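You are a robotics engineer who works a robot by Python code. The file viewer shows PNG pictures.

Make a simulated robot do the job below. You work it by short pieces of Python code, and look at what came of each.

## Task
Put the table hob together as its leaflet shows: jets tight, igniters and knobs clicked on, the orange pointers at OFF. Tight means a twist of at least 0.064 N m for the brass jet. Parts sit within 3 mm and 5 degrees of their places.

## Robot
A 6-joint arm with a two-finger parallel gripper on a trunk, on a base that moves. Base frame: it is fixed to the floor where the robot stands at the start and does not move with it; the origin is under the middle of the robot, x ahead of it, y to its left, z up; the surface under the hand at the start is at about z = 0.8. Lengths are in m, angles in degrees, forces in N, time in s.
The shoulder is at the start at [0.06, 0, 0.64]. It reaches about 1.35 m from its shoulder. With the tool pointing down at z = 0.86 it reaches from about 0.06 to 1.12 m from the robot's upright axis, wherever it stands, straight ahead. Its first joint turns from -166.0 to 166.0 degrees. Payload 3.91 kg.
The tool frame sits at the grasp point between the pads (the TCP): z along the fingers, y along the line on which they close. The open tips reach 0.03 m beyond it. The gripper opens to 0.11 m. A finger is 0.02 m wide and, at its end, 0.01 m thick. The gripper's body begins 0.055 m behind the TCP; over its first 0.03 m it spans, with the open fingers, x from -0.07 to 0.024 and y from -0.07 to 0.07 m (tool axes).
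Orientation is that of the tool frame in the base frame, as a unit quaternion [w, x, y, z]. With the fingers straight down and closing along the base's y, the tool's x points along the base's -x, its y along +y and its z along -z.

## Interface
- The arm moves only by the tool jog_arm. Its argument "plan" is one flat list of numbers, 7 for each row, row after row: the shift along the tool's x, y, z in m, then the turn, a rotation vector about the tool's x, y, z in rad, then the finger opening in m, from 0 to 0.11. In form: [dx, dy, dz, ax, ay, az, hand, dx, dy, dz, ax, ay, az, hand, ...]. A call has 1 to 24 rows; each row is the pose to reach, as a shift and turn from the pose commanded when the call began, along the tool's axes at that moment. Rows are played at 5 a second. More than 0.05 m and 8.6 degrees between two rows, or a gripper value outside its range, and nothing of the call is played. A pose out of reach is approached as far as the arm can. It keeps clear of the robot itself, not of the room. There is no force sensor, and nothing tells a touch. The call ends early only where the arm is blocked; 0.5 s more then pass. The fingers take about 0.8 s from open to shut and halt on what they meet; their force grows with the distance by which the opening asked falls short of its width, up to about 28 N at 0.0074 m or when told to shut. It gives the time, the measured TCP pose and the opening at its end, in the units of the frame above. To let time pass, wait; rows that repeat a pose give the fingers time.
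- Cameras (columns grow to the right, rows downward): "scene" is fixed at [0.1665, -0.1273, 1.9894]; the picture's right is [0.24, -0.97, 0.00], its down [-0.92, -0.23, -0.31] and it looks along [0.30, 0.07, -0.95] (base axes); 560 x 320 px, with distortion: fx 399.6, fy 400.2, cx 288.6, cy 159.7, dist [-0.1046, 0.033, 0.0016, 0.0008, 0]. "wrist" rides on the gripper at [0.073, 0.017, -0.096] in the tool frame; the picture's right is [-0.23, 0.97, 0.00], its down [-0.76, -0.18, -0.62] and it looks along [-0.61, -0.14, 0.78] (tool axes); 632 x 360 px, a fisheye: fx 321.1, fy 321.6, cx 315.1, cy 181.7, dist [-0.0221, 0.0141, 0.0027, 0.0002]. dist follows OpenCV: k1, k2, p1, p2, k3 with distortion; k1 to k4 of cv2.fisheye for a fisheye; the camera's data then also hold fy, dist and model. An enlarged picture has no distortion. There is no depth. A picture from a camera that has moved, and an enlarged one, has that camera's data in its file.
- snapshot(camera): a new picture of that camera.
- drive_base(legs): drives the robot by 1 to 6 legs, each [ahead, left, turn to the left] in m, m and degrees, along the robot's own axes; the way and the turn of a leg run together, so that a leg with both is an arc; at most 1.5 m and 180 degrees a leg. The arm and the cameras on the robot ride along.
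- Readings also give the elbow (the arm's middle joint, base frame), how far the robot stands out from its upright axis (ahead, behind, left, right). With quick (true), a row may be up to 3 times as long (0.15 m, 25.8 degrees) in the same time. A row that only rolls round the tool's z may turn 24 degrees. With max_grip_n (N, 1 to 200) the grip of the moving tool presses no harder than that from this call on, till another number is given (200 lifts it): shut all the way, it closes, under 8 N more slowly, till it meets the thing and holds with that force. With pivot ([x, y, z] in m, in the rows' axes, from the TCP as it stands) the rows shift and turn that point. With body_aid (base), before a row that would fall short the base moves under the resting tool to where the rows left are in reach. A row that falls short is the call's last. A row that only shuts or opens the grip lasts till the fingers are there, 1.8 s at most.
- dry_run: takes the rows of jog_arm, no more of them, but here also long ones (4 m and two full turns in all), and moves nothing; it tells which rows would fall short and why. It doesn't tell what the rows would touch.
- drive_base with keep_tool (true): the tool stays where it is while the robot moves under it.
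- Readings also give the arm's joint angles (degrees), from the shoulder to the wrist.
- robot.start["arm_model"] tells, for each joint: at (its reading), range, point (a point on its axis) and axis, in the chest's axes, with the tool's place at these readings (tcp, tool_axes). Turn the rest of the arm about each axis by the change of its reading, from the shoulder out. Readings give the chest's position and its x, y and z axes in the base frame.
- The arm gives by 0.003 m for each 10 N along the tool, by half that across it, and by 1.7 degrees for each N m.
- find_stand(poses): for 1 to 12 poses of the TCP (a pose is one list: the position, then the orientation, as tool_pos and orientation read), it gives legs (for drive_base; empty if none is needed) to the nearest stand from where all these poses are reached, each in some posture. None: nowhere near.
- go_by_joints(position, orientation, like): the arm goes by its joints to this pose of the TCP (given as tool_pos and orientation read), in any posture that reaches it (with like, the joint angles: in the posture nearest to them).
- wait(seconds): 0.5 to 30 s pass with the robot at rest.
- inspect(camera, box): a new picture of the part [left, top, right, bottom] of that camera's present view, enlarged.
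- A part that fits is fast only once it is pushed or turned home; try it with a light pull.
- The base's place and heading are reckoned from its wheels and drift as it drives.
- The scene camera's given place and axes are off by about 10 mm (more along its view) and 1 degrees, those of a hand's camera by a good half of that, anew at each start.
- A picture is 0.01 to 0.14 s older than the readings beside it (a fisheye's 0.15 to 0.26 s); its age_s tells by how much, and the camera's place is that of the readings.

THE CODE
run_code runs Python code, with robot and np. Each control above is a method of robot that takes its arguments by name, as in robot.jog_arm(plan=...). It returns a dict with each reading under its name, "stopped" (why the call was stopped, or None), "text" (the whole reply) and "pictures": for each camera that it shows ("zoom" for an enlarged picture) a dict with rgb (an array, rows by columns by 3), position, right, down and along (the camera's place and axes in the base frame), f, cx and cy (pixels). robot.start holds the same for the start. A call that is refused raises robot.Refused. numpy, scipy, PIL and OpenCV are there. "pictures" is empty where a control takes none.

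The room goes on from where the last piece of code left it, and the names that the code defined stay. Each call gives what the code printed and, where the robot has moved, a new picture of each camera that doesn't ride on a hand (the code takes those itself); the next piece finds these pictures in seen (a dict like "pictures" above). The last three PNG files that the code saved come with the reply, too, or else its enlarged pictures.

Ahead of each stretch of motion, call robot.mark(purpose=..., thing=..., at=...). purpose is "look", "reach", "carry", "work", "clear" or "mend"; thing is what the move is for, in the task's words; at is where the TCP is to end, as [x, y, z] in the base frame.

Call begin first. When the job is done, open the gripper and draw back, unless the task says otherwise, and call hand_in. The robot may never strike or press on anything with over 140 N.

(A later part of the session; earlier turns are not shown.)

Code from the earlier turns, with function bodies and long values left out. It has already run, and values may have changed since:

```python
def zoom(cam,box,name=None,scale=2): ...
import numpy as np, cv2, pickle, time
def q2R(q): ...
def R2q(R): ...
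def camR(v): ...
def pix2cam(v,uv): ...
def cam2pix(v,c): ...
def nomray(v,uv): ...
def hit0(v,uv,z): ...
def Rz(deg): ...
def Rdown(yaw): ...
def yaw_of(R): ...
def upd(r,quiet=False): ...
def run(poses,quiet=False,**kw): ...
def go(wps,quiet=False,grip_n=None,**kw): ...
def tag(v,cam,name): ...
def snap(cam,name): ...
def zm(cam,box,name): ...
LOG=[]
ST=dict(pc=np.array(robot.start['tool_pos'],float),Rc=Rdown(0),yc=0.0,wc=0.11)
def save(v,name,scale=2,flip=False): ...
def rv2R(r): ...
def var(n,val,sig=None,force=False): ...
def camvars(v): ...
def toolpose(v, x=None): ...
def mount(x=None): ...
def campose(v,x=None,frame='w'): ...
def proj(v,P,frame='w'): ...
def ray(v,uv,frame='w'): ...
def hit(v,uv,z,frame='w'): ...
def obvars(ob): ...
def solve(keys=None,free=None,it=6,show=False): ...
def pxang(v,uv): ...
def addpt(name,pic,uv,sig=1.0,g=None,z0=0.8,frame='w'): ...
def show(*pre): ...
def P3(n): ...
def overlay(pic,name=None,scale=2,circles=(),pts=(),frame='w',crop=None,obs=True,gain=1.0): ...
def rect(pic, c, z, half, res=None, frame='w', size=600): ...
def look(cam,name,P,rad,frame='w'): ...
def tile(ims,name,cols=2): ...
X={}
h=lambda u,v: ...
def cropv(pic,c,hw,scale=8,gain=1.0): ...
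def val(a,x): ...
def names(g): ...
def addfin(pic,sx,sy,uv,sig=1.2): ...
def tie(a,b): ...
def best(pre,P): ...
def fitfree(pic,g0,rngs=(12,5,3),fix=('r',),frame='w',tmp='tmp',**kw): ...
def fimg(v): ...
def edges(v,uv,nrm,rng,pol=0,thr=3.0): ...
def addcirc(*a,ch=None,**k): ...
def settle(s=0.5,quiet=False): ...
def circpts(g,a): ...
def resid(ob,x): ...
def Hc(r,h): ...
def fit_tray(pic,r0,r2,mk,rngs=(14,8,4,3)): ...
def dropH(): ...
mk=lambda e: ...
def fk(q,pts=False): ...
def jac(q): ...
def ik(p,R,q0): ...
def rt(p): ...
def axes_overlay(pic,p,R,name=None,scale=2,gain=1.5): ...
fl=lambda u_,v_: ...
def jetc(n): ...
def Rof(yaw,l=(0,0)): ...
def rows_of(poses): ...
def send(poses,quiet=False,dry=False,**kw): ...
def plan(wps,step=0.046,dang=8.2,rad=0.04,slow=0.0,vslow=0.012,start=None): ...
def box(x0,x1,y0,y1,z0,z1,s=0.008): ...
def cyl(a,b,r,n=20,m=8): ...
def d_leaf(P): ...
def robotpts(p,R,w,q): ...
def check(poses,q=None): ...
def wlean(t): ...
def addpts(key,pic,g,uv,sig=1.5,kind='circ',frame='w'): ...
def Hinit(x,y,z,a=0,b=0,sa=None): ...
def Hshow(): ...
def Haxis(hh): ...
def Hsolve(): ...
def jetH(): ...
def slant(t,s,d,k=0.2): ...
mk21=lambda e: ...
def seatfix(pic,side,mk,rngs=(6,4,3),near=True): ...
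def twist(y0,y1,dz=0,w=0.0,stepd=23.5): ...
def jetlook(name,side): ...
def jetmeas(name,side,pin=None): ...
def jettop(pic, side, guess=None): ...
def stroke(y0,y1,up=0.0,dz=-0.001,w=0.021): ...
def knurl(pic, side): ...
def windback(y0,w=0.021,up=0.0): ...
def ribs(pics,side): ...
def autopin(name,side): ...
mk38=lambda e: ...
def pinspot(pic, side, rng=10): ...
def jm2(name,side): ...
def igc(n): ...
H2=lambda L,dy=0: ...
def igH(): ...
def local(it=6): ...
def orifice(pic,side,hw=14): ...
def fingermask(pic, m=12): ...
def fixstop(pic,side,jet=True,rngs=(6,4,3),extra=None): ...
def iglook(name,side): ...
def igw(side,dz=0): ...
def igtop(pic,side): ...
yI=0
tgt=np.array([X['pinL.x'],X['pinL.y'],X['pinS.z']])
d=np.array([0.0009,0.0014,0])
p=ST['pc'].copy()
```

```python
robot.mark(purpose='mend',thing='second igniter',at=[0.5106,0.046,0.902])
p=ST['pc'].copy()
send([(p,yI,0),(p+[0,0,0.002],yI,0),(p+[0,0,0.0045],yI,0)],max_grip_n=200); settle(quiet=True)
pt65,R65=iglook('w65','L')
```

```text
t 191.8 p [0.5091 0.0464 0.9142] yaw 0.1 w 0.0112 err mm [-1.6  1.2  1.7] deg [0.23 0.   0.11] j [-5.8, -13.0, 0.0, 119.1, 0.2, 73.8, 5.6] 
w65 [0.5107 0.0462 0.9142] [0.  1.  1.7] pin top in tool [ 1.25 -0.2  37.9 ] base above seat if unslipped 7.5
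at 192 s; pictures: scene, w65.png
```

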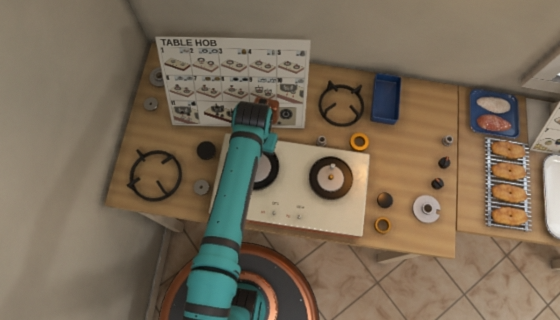

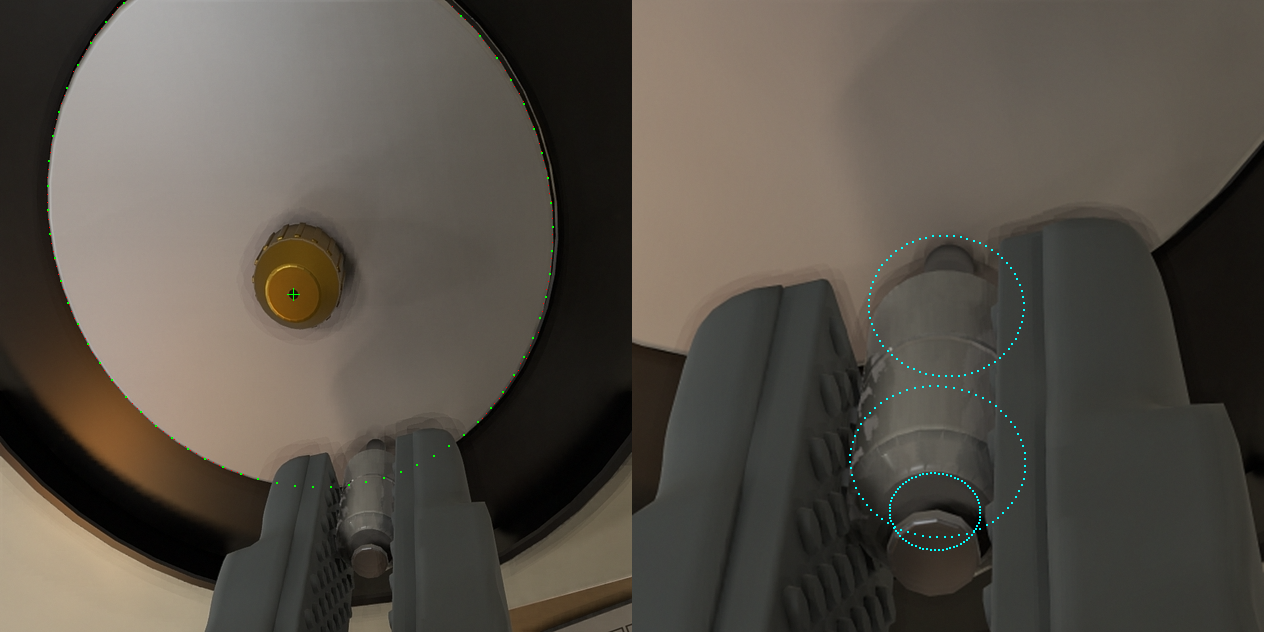

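```python
p=ST['pc'].copy(); Z=lambda z:np.r_[p[:2],z]
send([(Z(z),yI,0) for z in (0.9095,0.9065,0.9035,0.900,0.897)])
if ST['p'][2]<0.9045:
    send([(Z(0.899),yI,0),(Z(0.899),yI,0.017),(Z(0.907),yI,0.017),(Z(0.917),yI,0.017),(Z(0.9232),yI,0.016)])
    send([(Z(0.9232),yI,0.0)]); settle(quiet=True)
pt66,R66=iglook('w66','L'); overlay('w66b','t.png',circles=igw('L',0.0008),scale=1)
```

```text
t 193.5 p [0.5102 0.0465 0.9031] yaw 0.2 w 0.0112 err mm [-0.5  1.3  6.1] deg [0.11 0.23 0.23] j [-5.8, -12.7, 0.0, 120.1, 0.2, 72.7, 5.5] 
t 195.5 p [0.5096 0.0463 0.9261] yaw 0.2 w 0.0159 err mm [-1.1  1.1  2.9] deg [0.23 0.34 0.23] j [-5.8, -13.1, 0.0, 117.9, 0.2, 75.3, 5.6] 
t 196.1 p [0.5095 0.046  0.926 ] yaw 0.2 w 0.0 err mm [-1.2  0.8  2.8] deg [0.23 0.34 0.23] j [-5.8, -13.1, 0.0, 117.9, 0.2, 75.4, 5.6] 
w66 [0.511  0.0462 0.9253] [0.3 1.  2.1] pin top in tool [ 1.28 -0.22 48.99] base above seat if unslipped 18.6
at 197 s; pictures: scene, w66.png, t.png
```

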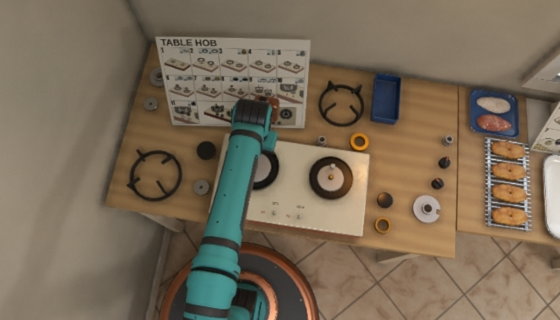

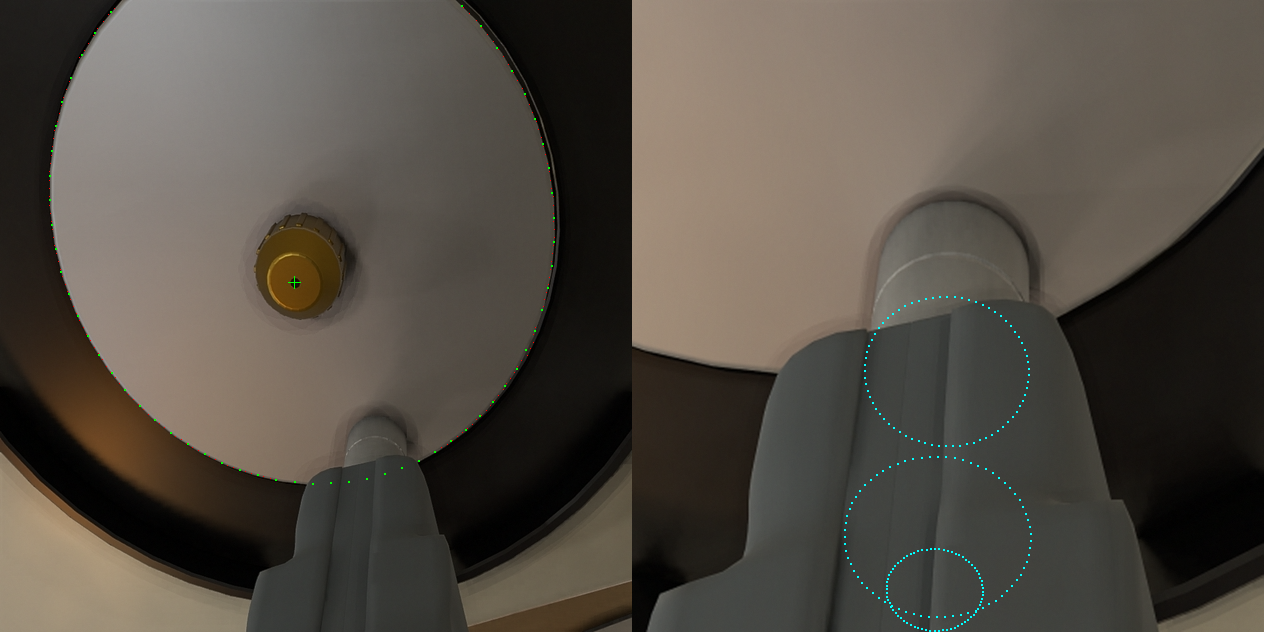

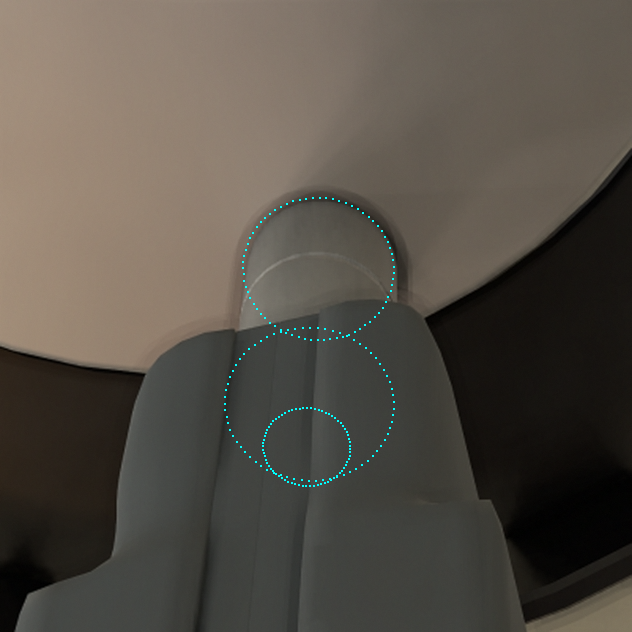

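```python
robot.mark(purpose='work',thing='second igniter',at=[0.5108,0.046,0.923])
send([(Z(z),yI,0) for z in (0.9195,0.916,0.9125,0.9095)]); settle()
pt67,R67=iglook('w67','L'); overlay('w67b','t.png',circles=igw('L',0.0008),scale=1)
```

```text
t 197.7 p [0.5093 0.0465 0.9229] yaw 0.2 w 0.0 err mm [-1.4  1.3 13.4] deg [0.23 0.11 0.23] j [-5.8, -13.0, 0.0, 118.1, 0.2, 74.9, 5.5] 
t 198.2 p [0.5093 0.0464 0.9229] yaw 0.2 w 0.0 err mm [-1.4  1.2 13.4] deg [0.23 0.11 0.23] j [-5.8, -13.0, 0.0, 118.1, 0.3, 74.9, 5.5] 
w67 [0.5112 0.046  0.9235] [ 0.5  0.8 14. ] pin top in tool [ 1.64 -0.08 47.2 ] base above seat if unslipped 16.8
at 198 s; pictures: scene, w67.png, t.png
```

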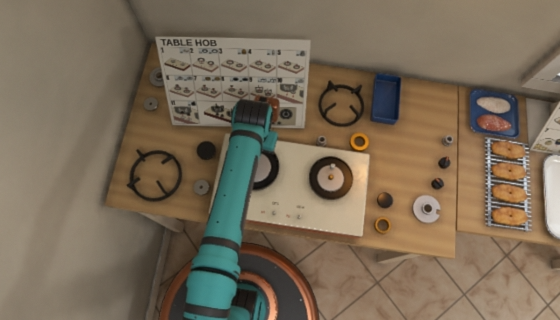

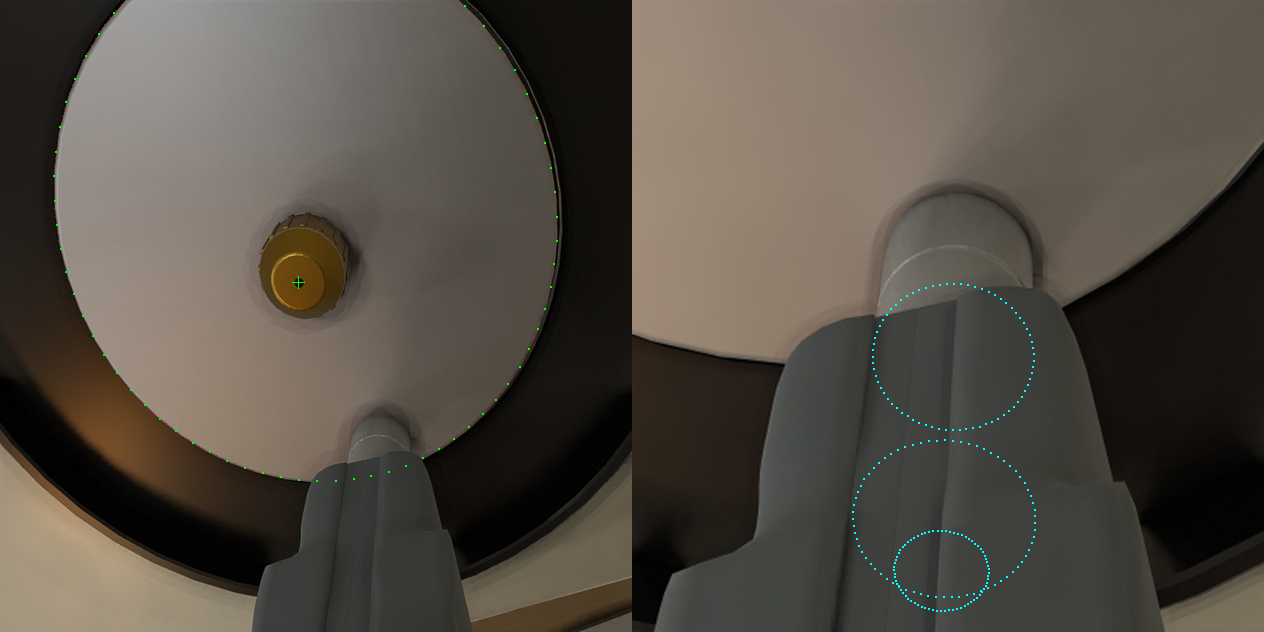

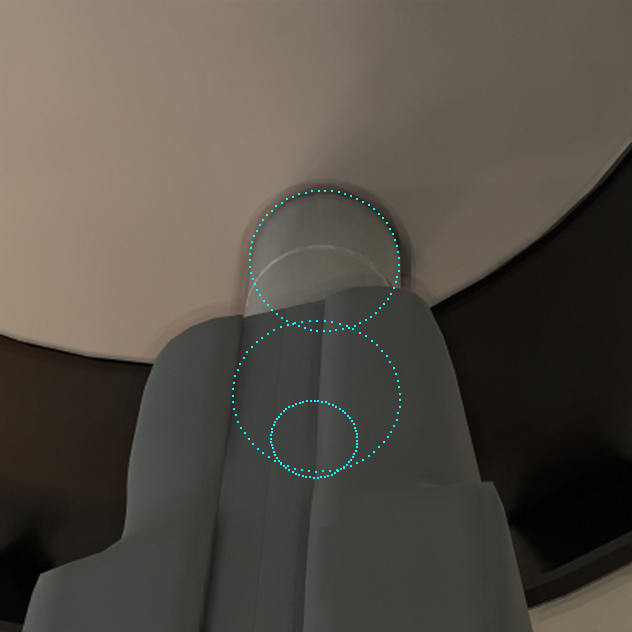

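```python
send([(Z(0.917),yI,0),(Z(0.9235),yI,0),(Z(0.9235),yI,0.017),(Z(0.916),yI,0.017),(Z(0.9085),yI,0.016)],quiet=True)
send([(Z(0.9085),yI,0.0)],max_grip_n=2.5)
send([(Z(z),yI,0) for z in (0.9085,0.911,0.914,0.9165)]); settle()
pt68,R68=iglook('w68','L'); overlay('w68b','t.png',circles=igw('L',0.0008),scale=1)
```

```text
t 201.5 p [0.5098 0.0478 0.9119] yaw 0.2 w 0.0114 err mm [-0.9  2.6  3.4] deg [-0.23 -0.23  0.23] j [-6.1, -13.0, 0.0, 119.4, -0.3, 73.4, 6.0] 
t 202.8 p [0.5108 0.047  0.9193] yaw 0.2 w 0.0116 err mm [0.1 1.8 2.8] deg [-0.23  0.11  0.23] j [-6.0, -13.0, 0.0, 118.5, -0.2, 74.5, 5.9] 
t 203.3 p [0.5108 0.0469 0.9193] yaw 0.2 w 0.0116 err mm [0.1 1.7 2.8] deg [-0.23  0.11  0.23] j [-6.0, -13.0, 0.0, 118.5, -0.2, 74.5, 5.9] 
w68 [0.5118 0.0463 0.9192] [1.2 1.1 2.7] pin top in tool [ 2.290e+00 -2.000e-02  4.283e+01] base above seat if unslipped 12.4
at 203 s; pictures: scene, w68.png, t.png
```

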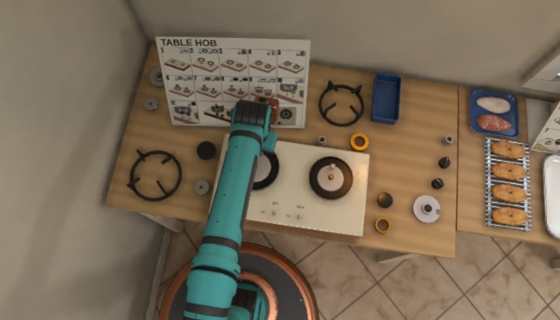

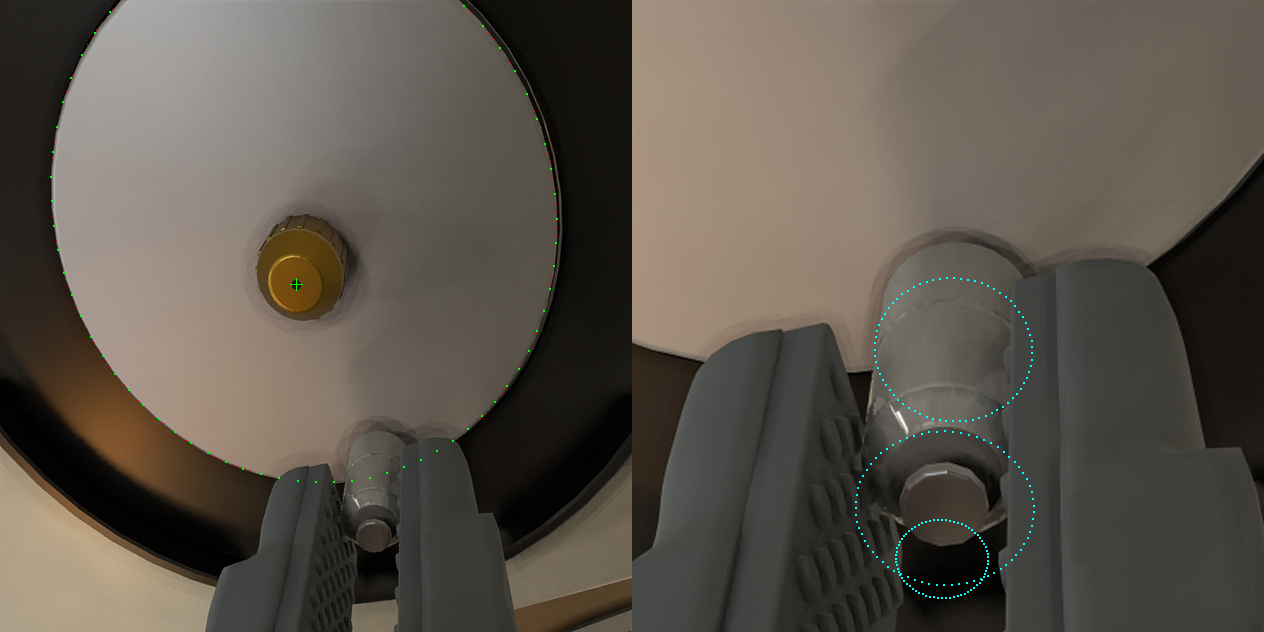

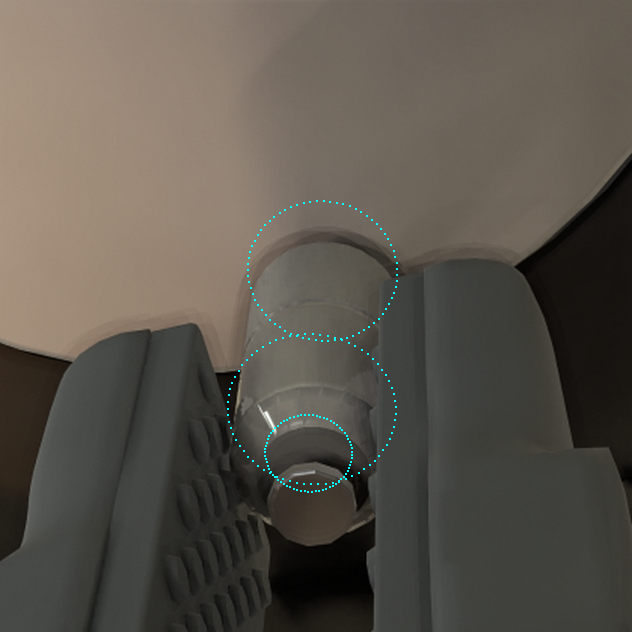

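```python
robot.mark(purpose='mend',thing='second igniter',at=[0.511,0.046,0.928])
p=ST['pc'].copy()
send([(p,yI,0),(p+[0,0,0.004],yI,0),(p+[0,0,0.009],yI,0)],max_grip_n=200,quiet=True); settle()
pt69,R69=iglook('w69','L'); look('wrist','w69c',tgt+[0,0,0.012],0.024)
overlay('w69c','t.png',circles=[['pinL.x','pinL.y',X['seat.z']+0.0008,0.002]])
```

```text
t 204.9 p [0.5101 0.0462 0.9283] yaw 0.2 w 0.0105 err mm [-0.6  1.   2.8] deg [-0.23  0.11  0.23] j [-6.1, -13.1, 0.0, 117.7, -0.2, 75.5, 6.0] 
w69 [0.5115 0.0469 0.928 ] [0.9 1.7 2.5] pin top in tool [ 1.94 -0.65 51.67] base above seat if unslipped 21.2
at 205 s; pictures: scene, w69.png, t.png
```

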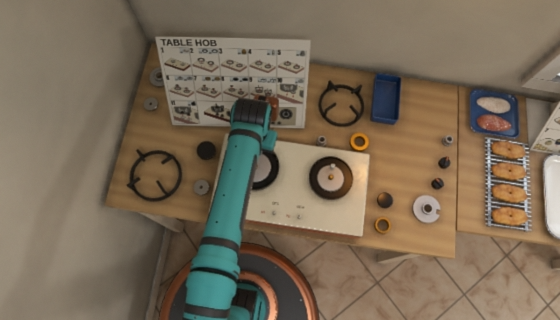

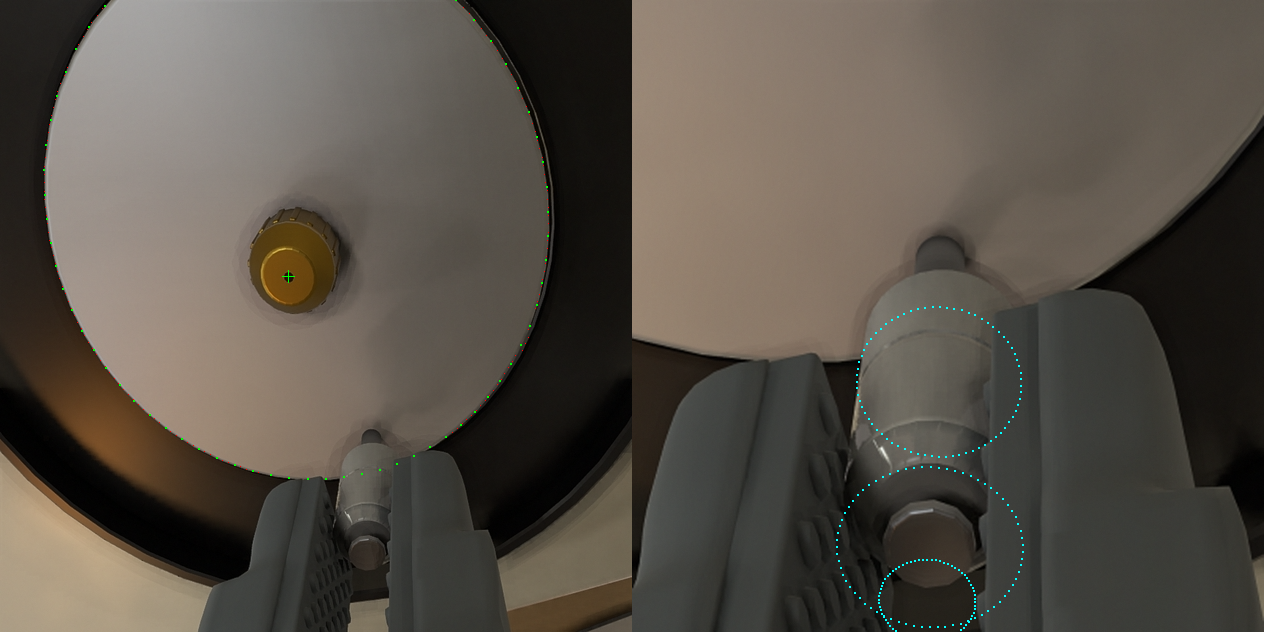

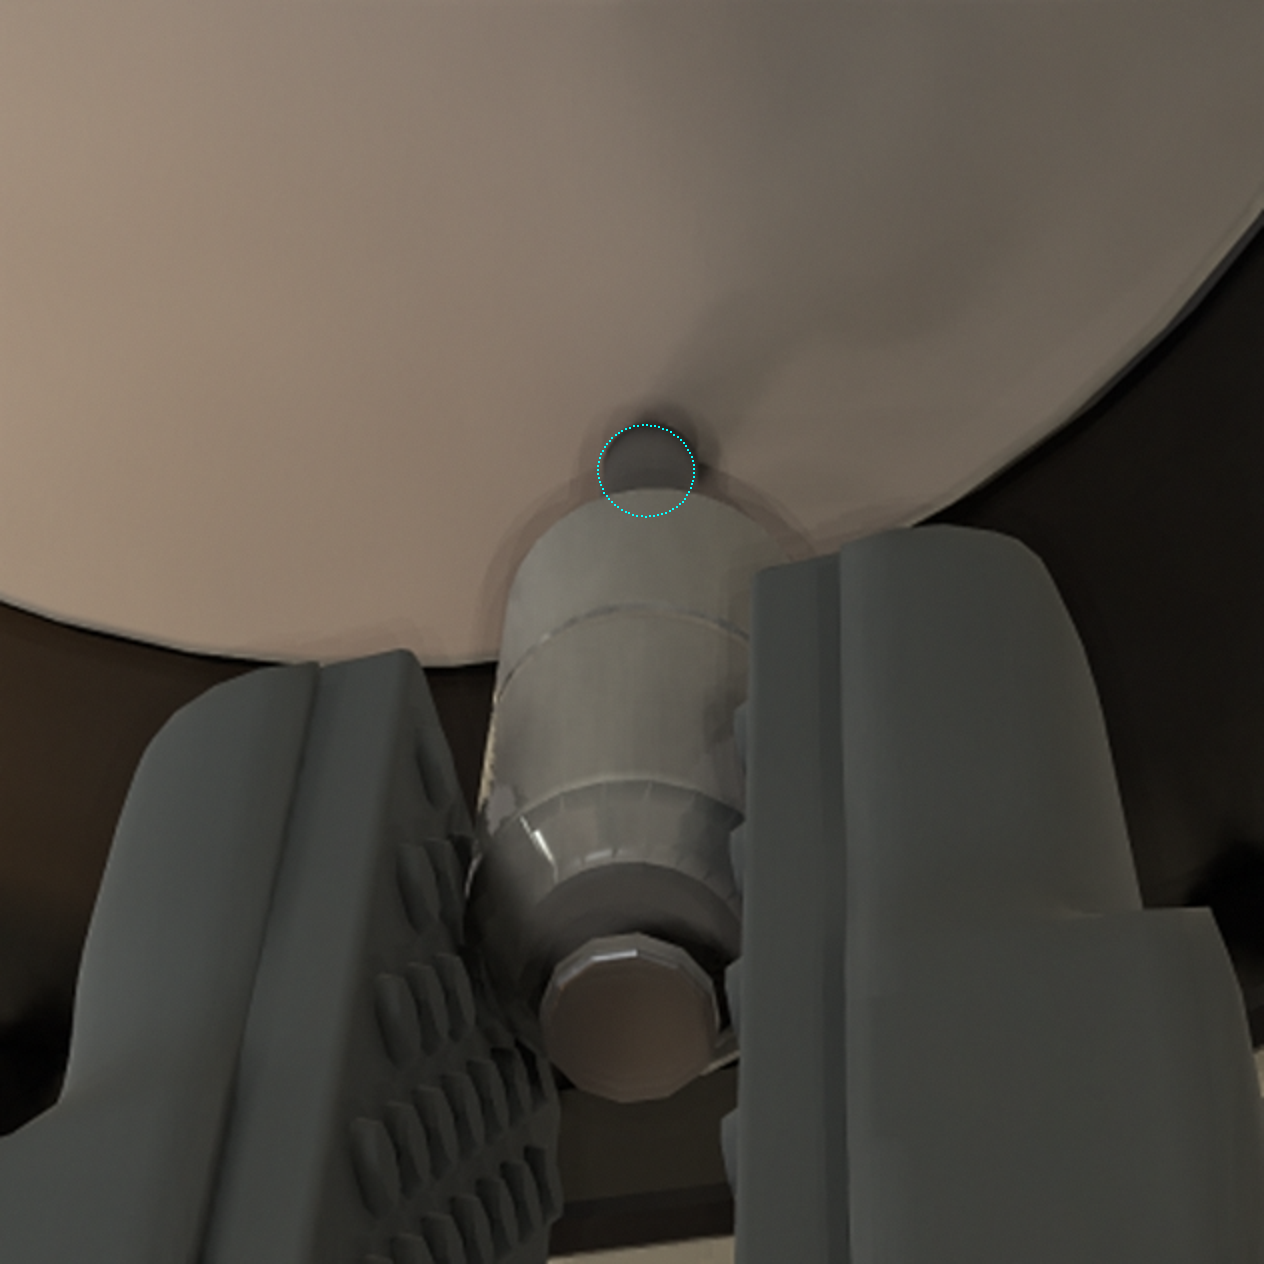

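```python
import inspect
pt,R=iglook('i2q','L')
overlay('i2qb','i2q2.png',scale=2,circles=igw('L',0.0008))
print(LOG[-8:] if isinstance(LOG,list) else type(LOG))
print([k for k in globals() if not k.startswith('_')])
```

```text
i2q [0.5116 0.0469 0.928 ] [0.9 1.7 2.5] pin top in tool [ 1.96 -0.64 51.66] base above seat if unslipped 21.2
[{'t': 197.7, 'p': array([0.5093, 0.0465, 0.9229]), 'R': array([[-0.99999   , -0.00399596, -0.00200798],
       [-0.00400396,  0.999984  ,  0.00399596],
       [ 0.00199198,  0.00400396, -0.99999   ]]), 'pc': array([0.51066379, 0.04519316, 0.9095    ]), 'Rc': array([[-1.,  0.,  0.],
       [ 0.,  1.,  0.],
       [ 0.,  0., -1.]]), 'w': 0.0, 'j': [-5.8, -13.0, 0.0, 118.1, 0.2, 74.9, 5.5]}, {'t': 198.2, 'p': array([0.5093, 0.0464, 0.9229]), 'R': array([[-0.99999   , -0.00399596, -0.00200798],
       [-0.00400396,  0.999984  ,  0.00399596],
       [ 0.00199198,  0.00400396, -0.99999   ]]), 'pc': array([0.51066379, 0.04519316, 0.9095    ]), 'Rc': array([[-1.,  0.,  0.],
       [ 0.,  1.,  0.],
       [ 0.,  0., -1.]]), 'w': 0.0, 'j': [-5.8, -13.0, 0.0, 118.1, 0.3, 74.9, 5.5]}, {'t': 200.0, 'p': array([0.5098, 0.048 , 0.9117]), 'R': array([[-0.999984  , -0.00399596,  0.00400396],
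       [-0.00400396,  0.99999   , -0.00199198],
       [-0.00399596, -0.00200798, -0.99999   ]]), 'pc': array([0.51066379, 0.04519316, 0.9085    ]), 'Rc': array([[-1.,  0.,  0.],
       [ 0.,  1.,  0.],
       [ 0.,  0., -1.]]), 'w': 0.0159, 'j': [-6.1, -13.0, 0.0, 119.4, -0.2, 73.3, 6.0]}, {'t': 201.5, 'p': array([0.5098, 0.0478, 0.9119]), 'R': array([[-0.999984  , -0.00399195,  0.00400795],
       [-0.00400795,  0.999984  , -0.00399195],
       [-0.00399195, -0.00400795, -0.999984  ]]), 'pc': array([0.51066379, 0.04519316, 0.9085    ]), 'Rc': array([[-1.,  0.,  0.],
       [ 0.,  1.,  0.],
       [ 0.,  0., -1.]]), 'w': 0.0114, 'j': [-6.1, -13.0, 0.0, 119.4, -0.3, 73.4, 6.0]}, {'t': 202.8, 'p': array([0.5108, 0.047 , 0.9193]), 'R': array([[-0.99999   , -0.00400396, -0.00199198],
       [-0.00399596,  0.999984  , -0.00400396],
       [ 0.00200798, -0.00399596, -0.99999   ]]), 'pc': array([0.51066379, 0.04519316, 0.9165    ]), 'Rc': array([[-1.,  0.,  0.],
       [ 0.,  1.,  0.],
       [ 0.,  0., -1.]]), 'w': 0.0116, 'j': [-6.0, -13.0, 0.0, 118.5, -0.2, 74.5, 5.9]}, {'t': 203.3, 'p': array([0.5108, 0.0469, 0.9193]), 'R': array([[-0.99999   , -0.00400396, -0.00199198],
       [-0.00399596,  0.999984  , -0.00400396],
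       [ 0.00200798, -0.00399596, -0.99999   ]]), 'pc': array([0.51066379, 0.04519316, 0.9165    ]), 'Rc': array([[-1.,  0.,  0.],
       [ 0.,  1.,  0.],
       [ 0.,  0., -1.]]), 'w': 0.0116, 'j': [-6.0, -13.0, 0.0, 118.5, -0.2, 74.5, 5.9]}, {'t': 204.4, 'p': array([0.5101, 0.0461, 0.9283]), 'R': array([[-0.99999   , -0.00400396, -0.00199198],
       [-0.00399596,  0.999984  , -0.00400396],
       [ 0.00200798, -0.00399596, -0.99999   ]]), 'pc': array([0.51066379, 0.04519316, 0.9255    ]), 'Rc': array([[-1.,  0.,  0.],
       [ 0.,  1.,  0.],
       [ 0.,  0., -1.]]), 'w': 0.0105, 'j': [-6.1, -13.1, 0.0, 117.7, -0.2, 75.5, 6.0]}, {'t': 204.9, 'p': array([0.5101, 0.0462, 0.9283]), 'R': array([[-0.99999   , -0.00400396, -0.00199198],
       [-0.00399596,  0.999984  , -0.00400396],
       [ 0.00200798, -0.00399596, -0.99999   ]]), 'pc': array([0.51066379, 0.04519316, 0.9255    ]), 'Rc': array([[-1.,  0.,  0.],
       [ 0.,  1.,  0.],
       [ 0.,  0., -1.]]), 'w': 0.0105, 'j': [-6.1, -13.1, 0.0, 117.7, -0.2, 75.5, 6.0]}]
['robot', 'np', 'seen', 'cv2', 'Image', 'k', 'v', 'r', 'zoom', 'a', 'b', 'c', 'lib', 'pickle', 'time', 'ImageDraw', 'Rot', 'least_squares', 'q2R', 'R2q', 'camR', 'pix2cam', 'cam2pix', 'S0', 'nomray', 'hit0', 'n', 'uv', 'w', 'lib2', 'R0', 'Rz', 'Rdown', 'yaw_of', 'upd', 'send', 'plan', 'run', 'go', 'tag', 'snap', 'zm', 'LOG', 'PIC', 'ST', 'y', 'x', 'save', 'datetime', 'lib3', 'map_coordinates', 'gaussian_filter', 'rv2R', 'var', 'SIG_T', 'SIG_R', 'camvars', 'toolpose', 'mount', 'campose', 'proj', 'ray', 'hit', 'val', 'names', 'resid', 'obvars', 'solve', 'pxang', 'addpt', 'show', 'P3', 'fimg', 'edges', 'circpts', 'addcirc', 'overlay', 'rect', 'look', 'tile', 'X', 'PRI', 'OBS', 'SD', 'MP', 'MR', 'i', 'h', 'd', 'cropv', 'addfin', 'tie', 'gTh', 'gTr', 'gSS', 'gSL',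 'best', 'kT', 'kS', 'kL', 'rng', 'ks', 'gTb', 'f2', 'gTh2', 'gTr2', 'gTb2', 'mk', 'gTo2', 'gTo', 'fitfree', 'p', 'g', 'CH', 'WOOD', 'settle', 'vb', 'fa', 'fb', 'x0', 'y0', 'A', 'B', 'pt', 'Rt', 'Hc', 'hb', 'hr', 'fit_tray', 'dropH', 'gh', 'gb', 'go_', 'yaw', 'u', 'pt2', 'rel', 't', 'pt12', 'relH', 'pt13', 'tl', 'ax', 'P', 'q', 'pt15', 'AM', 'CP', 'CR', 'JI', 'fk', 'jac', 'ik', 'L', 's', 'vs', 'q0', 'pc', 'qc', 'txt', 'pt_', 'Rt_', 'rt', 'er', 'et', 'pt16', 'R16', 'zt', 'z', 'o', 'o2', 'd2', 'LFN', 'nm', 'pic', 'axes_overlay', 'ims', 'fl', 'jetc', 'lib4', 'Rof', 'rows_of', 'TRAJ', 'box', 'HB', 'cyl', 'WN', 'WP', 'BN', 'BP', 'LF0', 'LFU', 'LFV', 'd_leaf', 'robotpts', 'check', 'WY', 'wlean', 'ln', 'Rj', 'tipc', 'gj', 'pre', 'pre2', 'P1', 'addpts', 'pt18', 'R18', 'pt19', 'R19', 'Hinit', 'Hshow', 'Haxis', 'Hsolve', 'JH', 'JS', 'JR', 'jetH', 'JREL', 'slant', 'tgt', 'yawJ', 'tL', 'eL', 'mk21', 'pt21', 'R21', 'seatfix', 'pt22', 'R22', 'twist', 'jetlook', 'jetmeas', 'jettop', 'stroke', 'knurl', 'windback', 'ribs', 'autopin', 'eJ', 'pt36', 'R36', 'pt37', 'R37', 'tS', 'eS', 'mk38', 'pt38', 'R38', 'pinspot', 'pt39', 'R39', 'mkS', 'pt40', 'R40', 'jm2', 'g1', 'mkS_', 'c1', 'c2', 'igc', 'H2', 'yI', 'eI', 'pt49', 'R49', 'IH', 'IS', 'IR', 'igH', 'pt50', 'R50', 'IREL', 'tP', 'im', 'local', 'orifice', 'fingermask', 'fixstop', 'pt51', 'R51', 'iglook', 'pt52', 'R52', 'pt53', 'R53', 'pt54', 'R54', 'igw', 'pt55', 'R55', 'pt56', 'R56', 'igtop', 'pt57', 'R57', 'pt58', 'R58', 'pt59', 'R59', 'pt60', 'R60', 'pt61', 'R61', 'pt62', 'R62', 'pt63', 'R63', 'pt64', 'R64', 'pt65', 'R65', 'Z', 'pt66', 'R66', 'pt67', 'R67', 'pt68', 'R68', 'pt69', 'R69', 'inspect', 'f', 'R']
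at 205 s; pictures: i2q.png, i2q2.png
```

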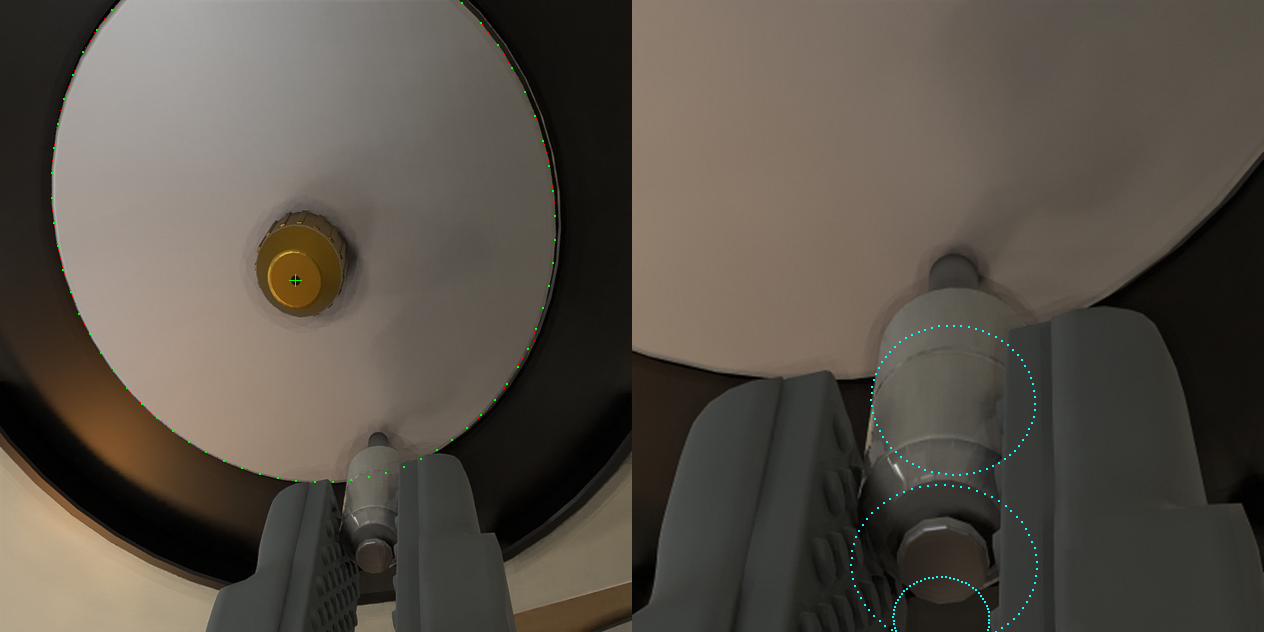

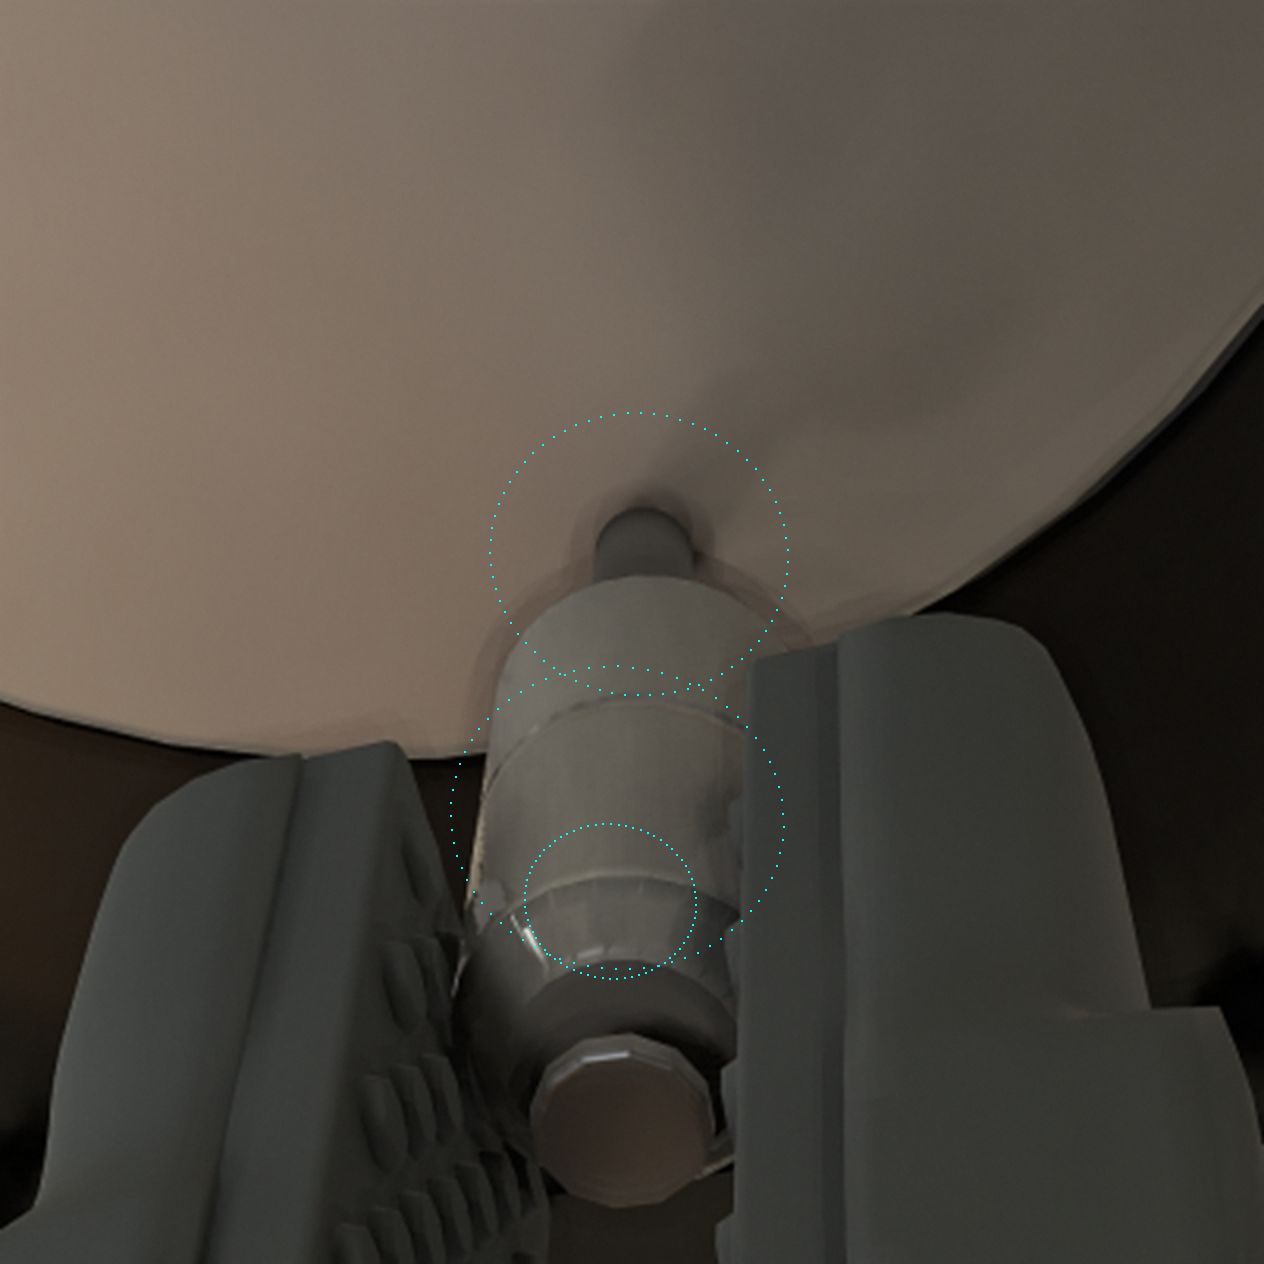

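```python
p=ST['pc'].copy(); Z=lambda z:np.r_[p[:2],z]
robot.mark(purpose='mend',thing='left igniter',at=[float(p[0]),float(p[1]),0.909])
send([(Z(0.9195),0,0),(Z(0.915),0,0),(Z(0.9115),0,0),(Z(0.909),0,0)])
settle()
pt70,R70=iglook('i70','L')
overlay('i70b','i70c.png',scale=2,circles=igw('L',0.0008))
```

```text
t 206.0 p [0.5101 0.0459 0.9146] yaw 0.2 w 0.0105 err mm [-0.6  0.7  5.6] deg [-0.23  0.11  0.23] j [-5.9, -12.9, 0.0, 119.0, -0.2, 73.9, 5.8] 
t 206.5 p [0.51   0.046  0.9143] yaw 0.2 w 0.0105 err mm [-0.7  0.8  5.3] deg [-0.23  0.11  0.23] j [-5.9, -12.9, 0.0, 119.1, -0.1, 73.9, 5.8] 
i70 [0.5111 0.0461 0.9134] [0.5 0.9 4.4] pin top in tool [ 1.63  0.11 37.07] base above seat if unslipped 6.6
at 206 s; pictures: scene, i70.png, i70c.png
```

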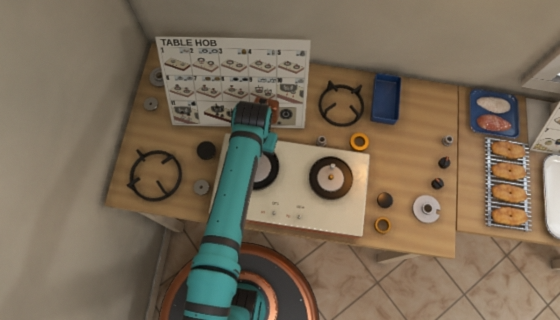

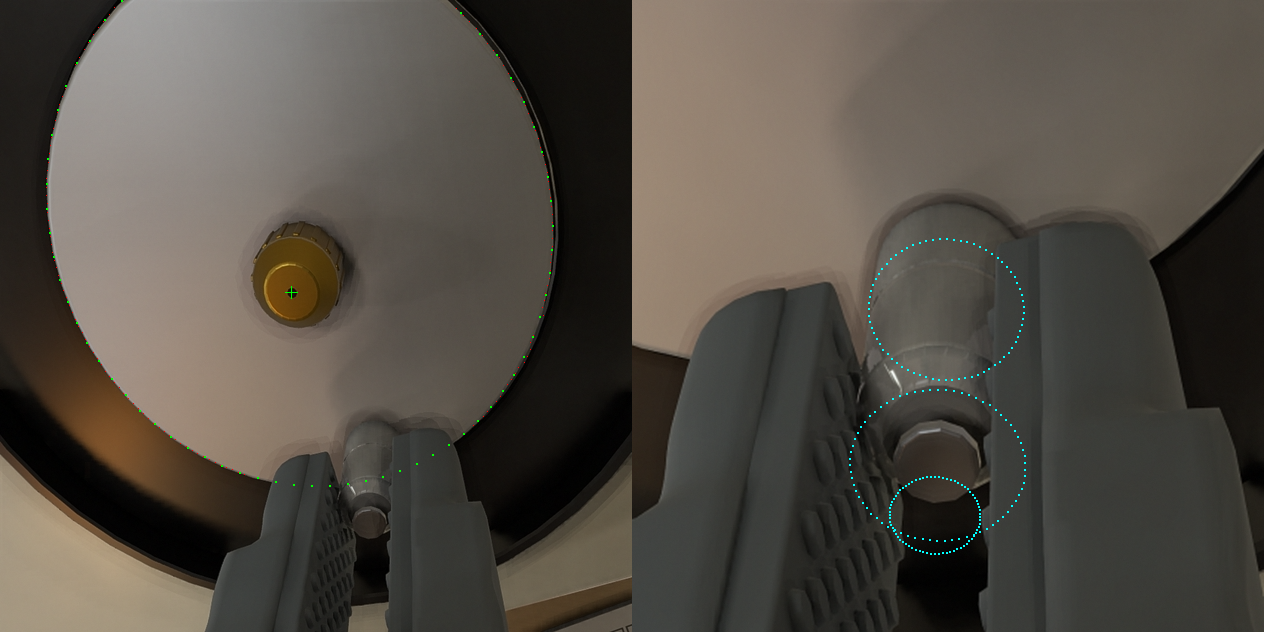

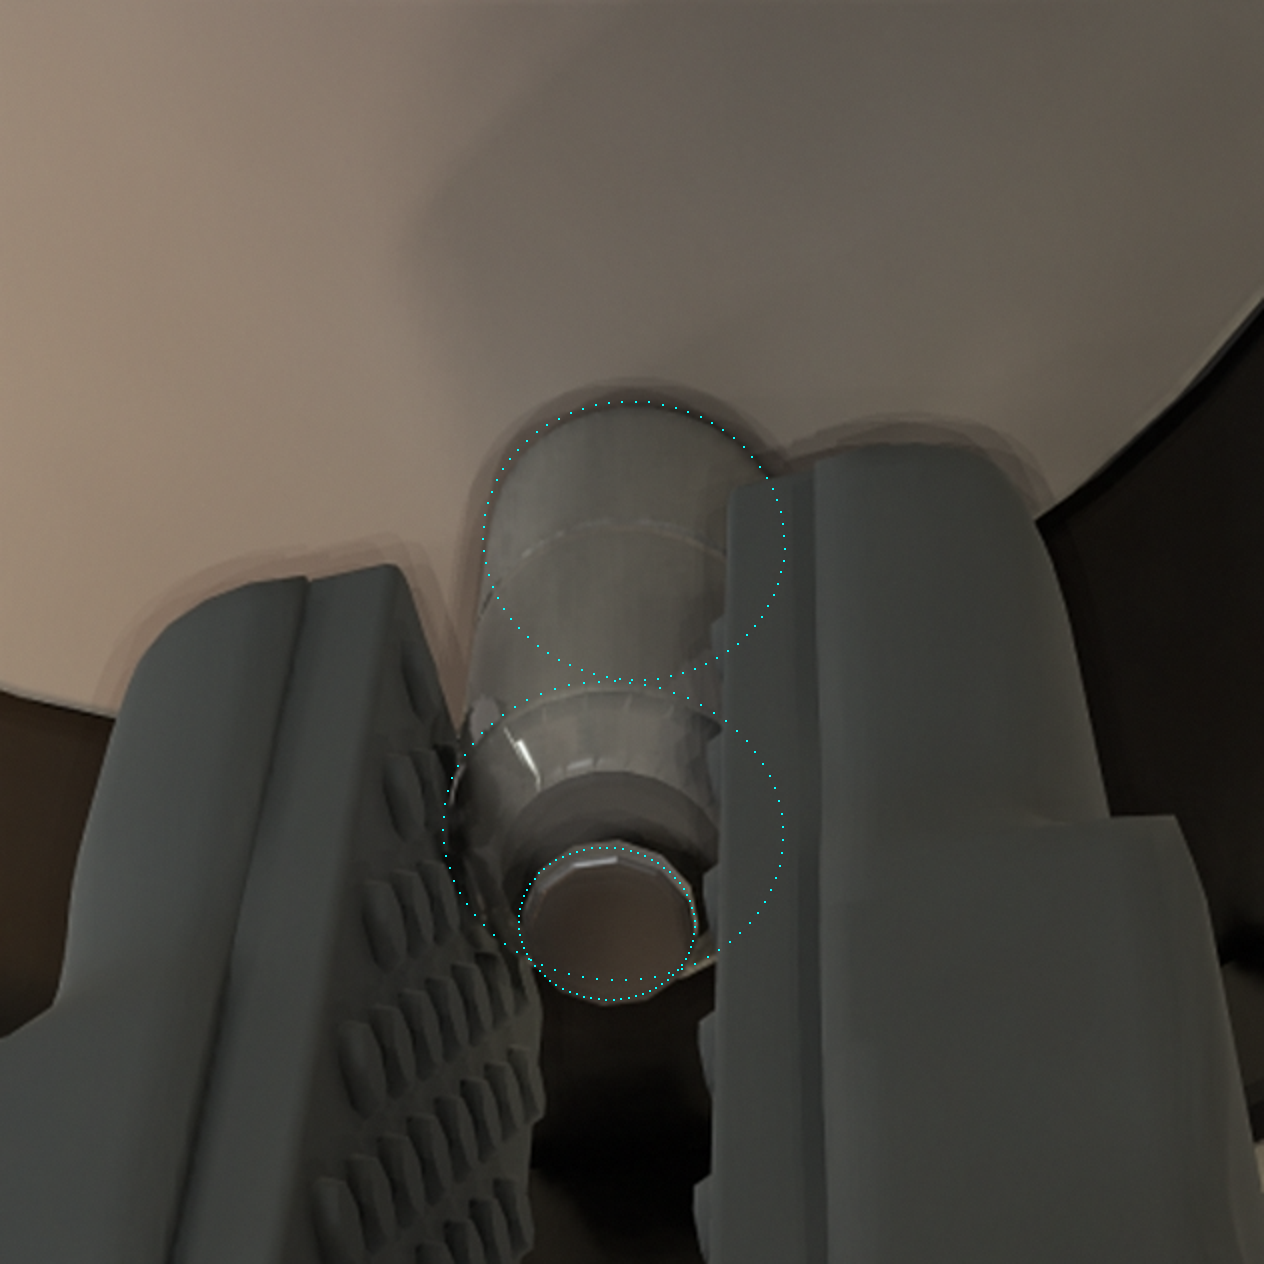

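```python
robot.mark(purpose='work',thing='left igniter (press home)',at=[float(p[0]),float(p[1]),0.898])
send([(Z(0.905),0,0),(Z(0.901),0,0),(Z(0.898),0,0)])
settle()
pt71,R71=iglook('i71','L')
overlay('i71b','i71c.png',scale=2,circles=igw('L',0.0008))
```

```text
t 207.5 p [0.5107 0.0461 0.9125] yaw 0.2 w 0.0105 err mm [ 0.   0.9 14.5] deg [-0.11  0.    0.23] j [-5.9, -12.8, 0.0, 119.2, -0.1, 73.5, 5.8] 
t 208.0 p [0.5107 0.0462 0.9122] yaw 0.2 w 0.0105 err mm [ 0.   1.  14.2] deg [-0.11  0.    0.23] j [-5.9, -12.8, 0.0, 119.2, -0.1, 73.5, 5.8] 
i71 [0.5113 0.0461 0.9112] [ 0.6  0.9 13.2] pin top in tool [1.760e+00 3.000e-02 3.489e+01] base above seat if unslipped 4.5
at 208 s; pictures: scene, i71.png, i71c.png
```

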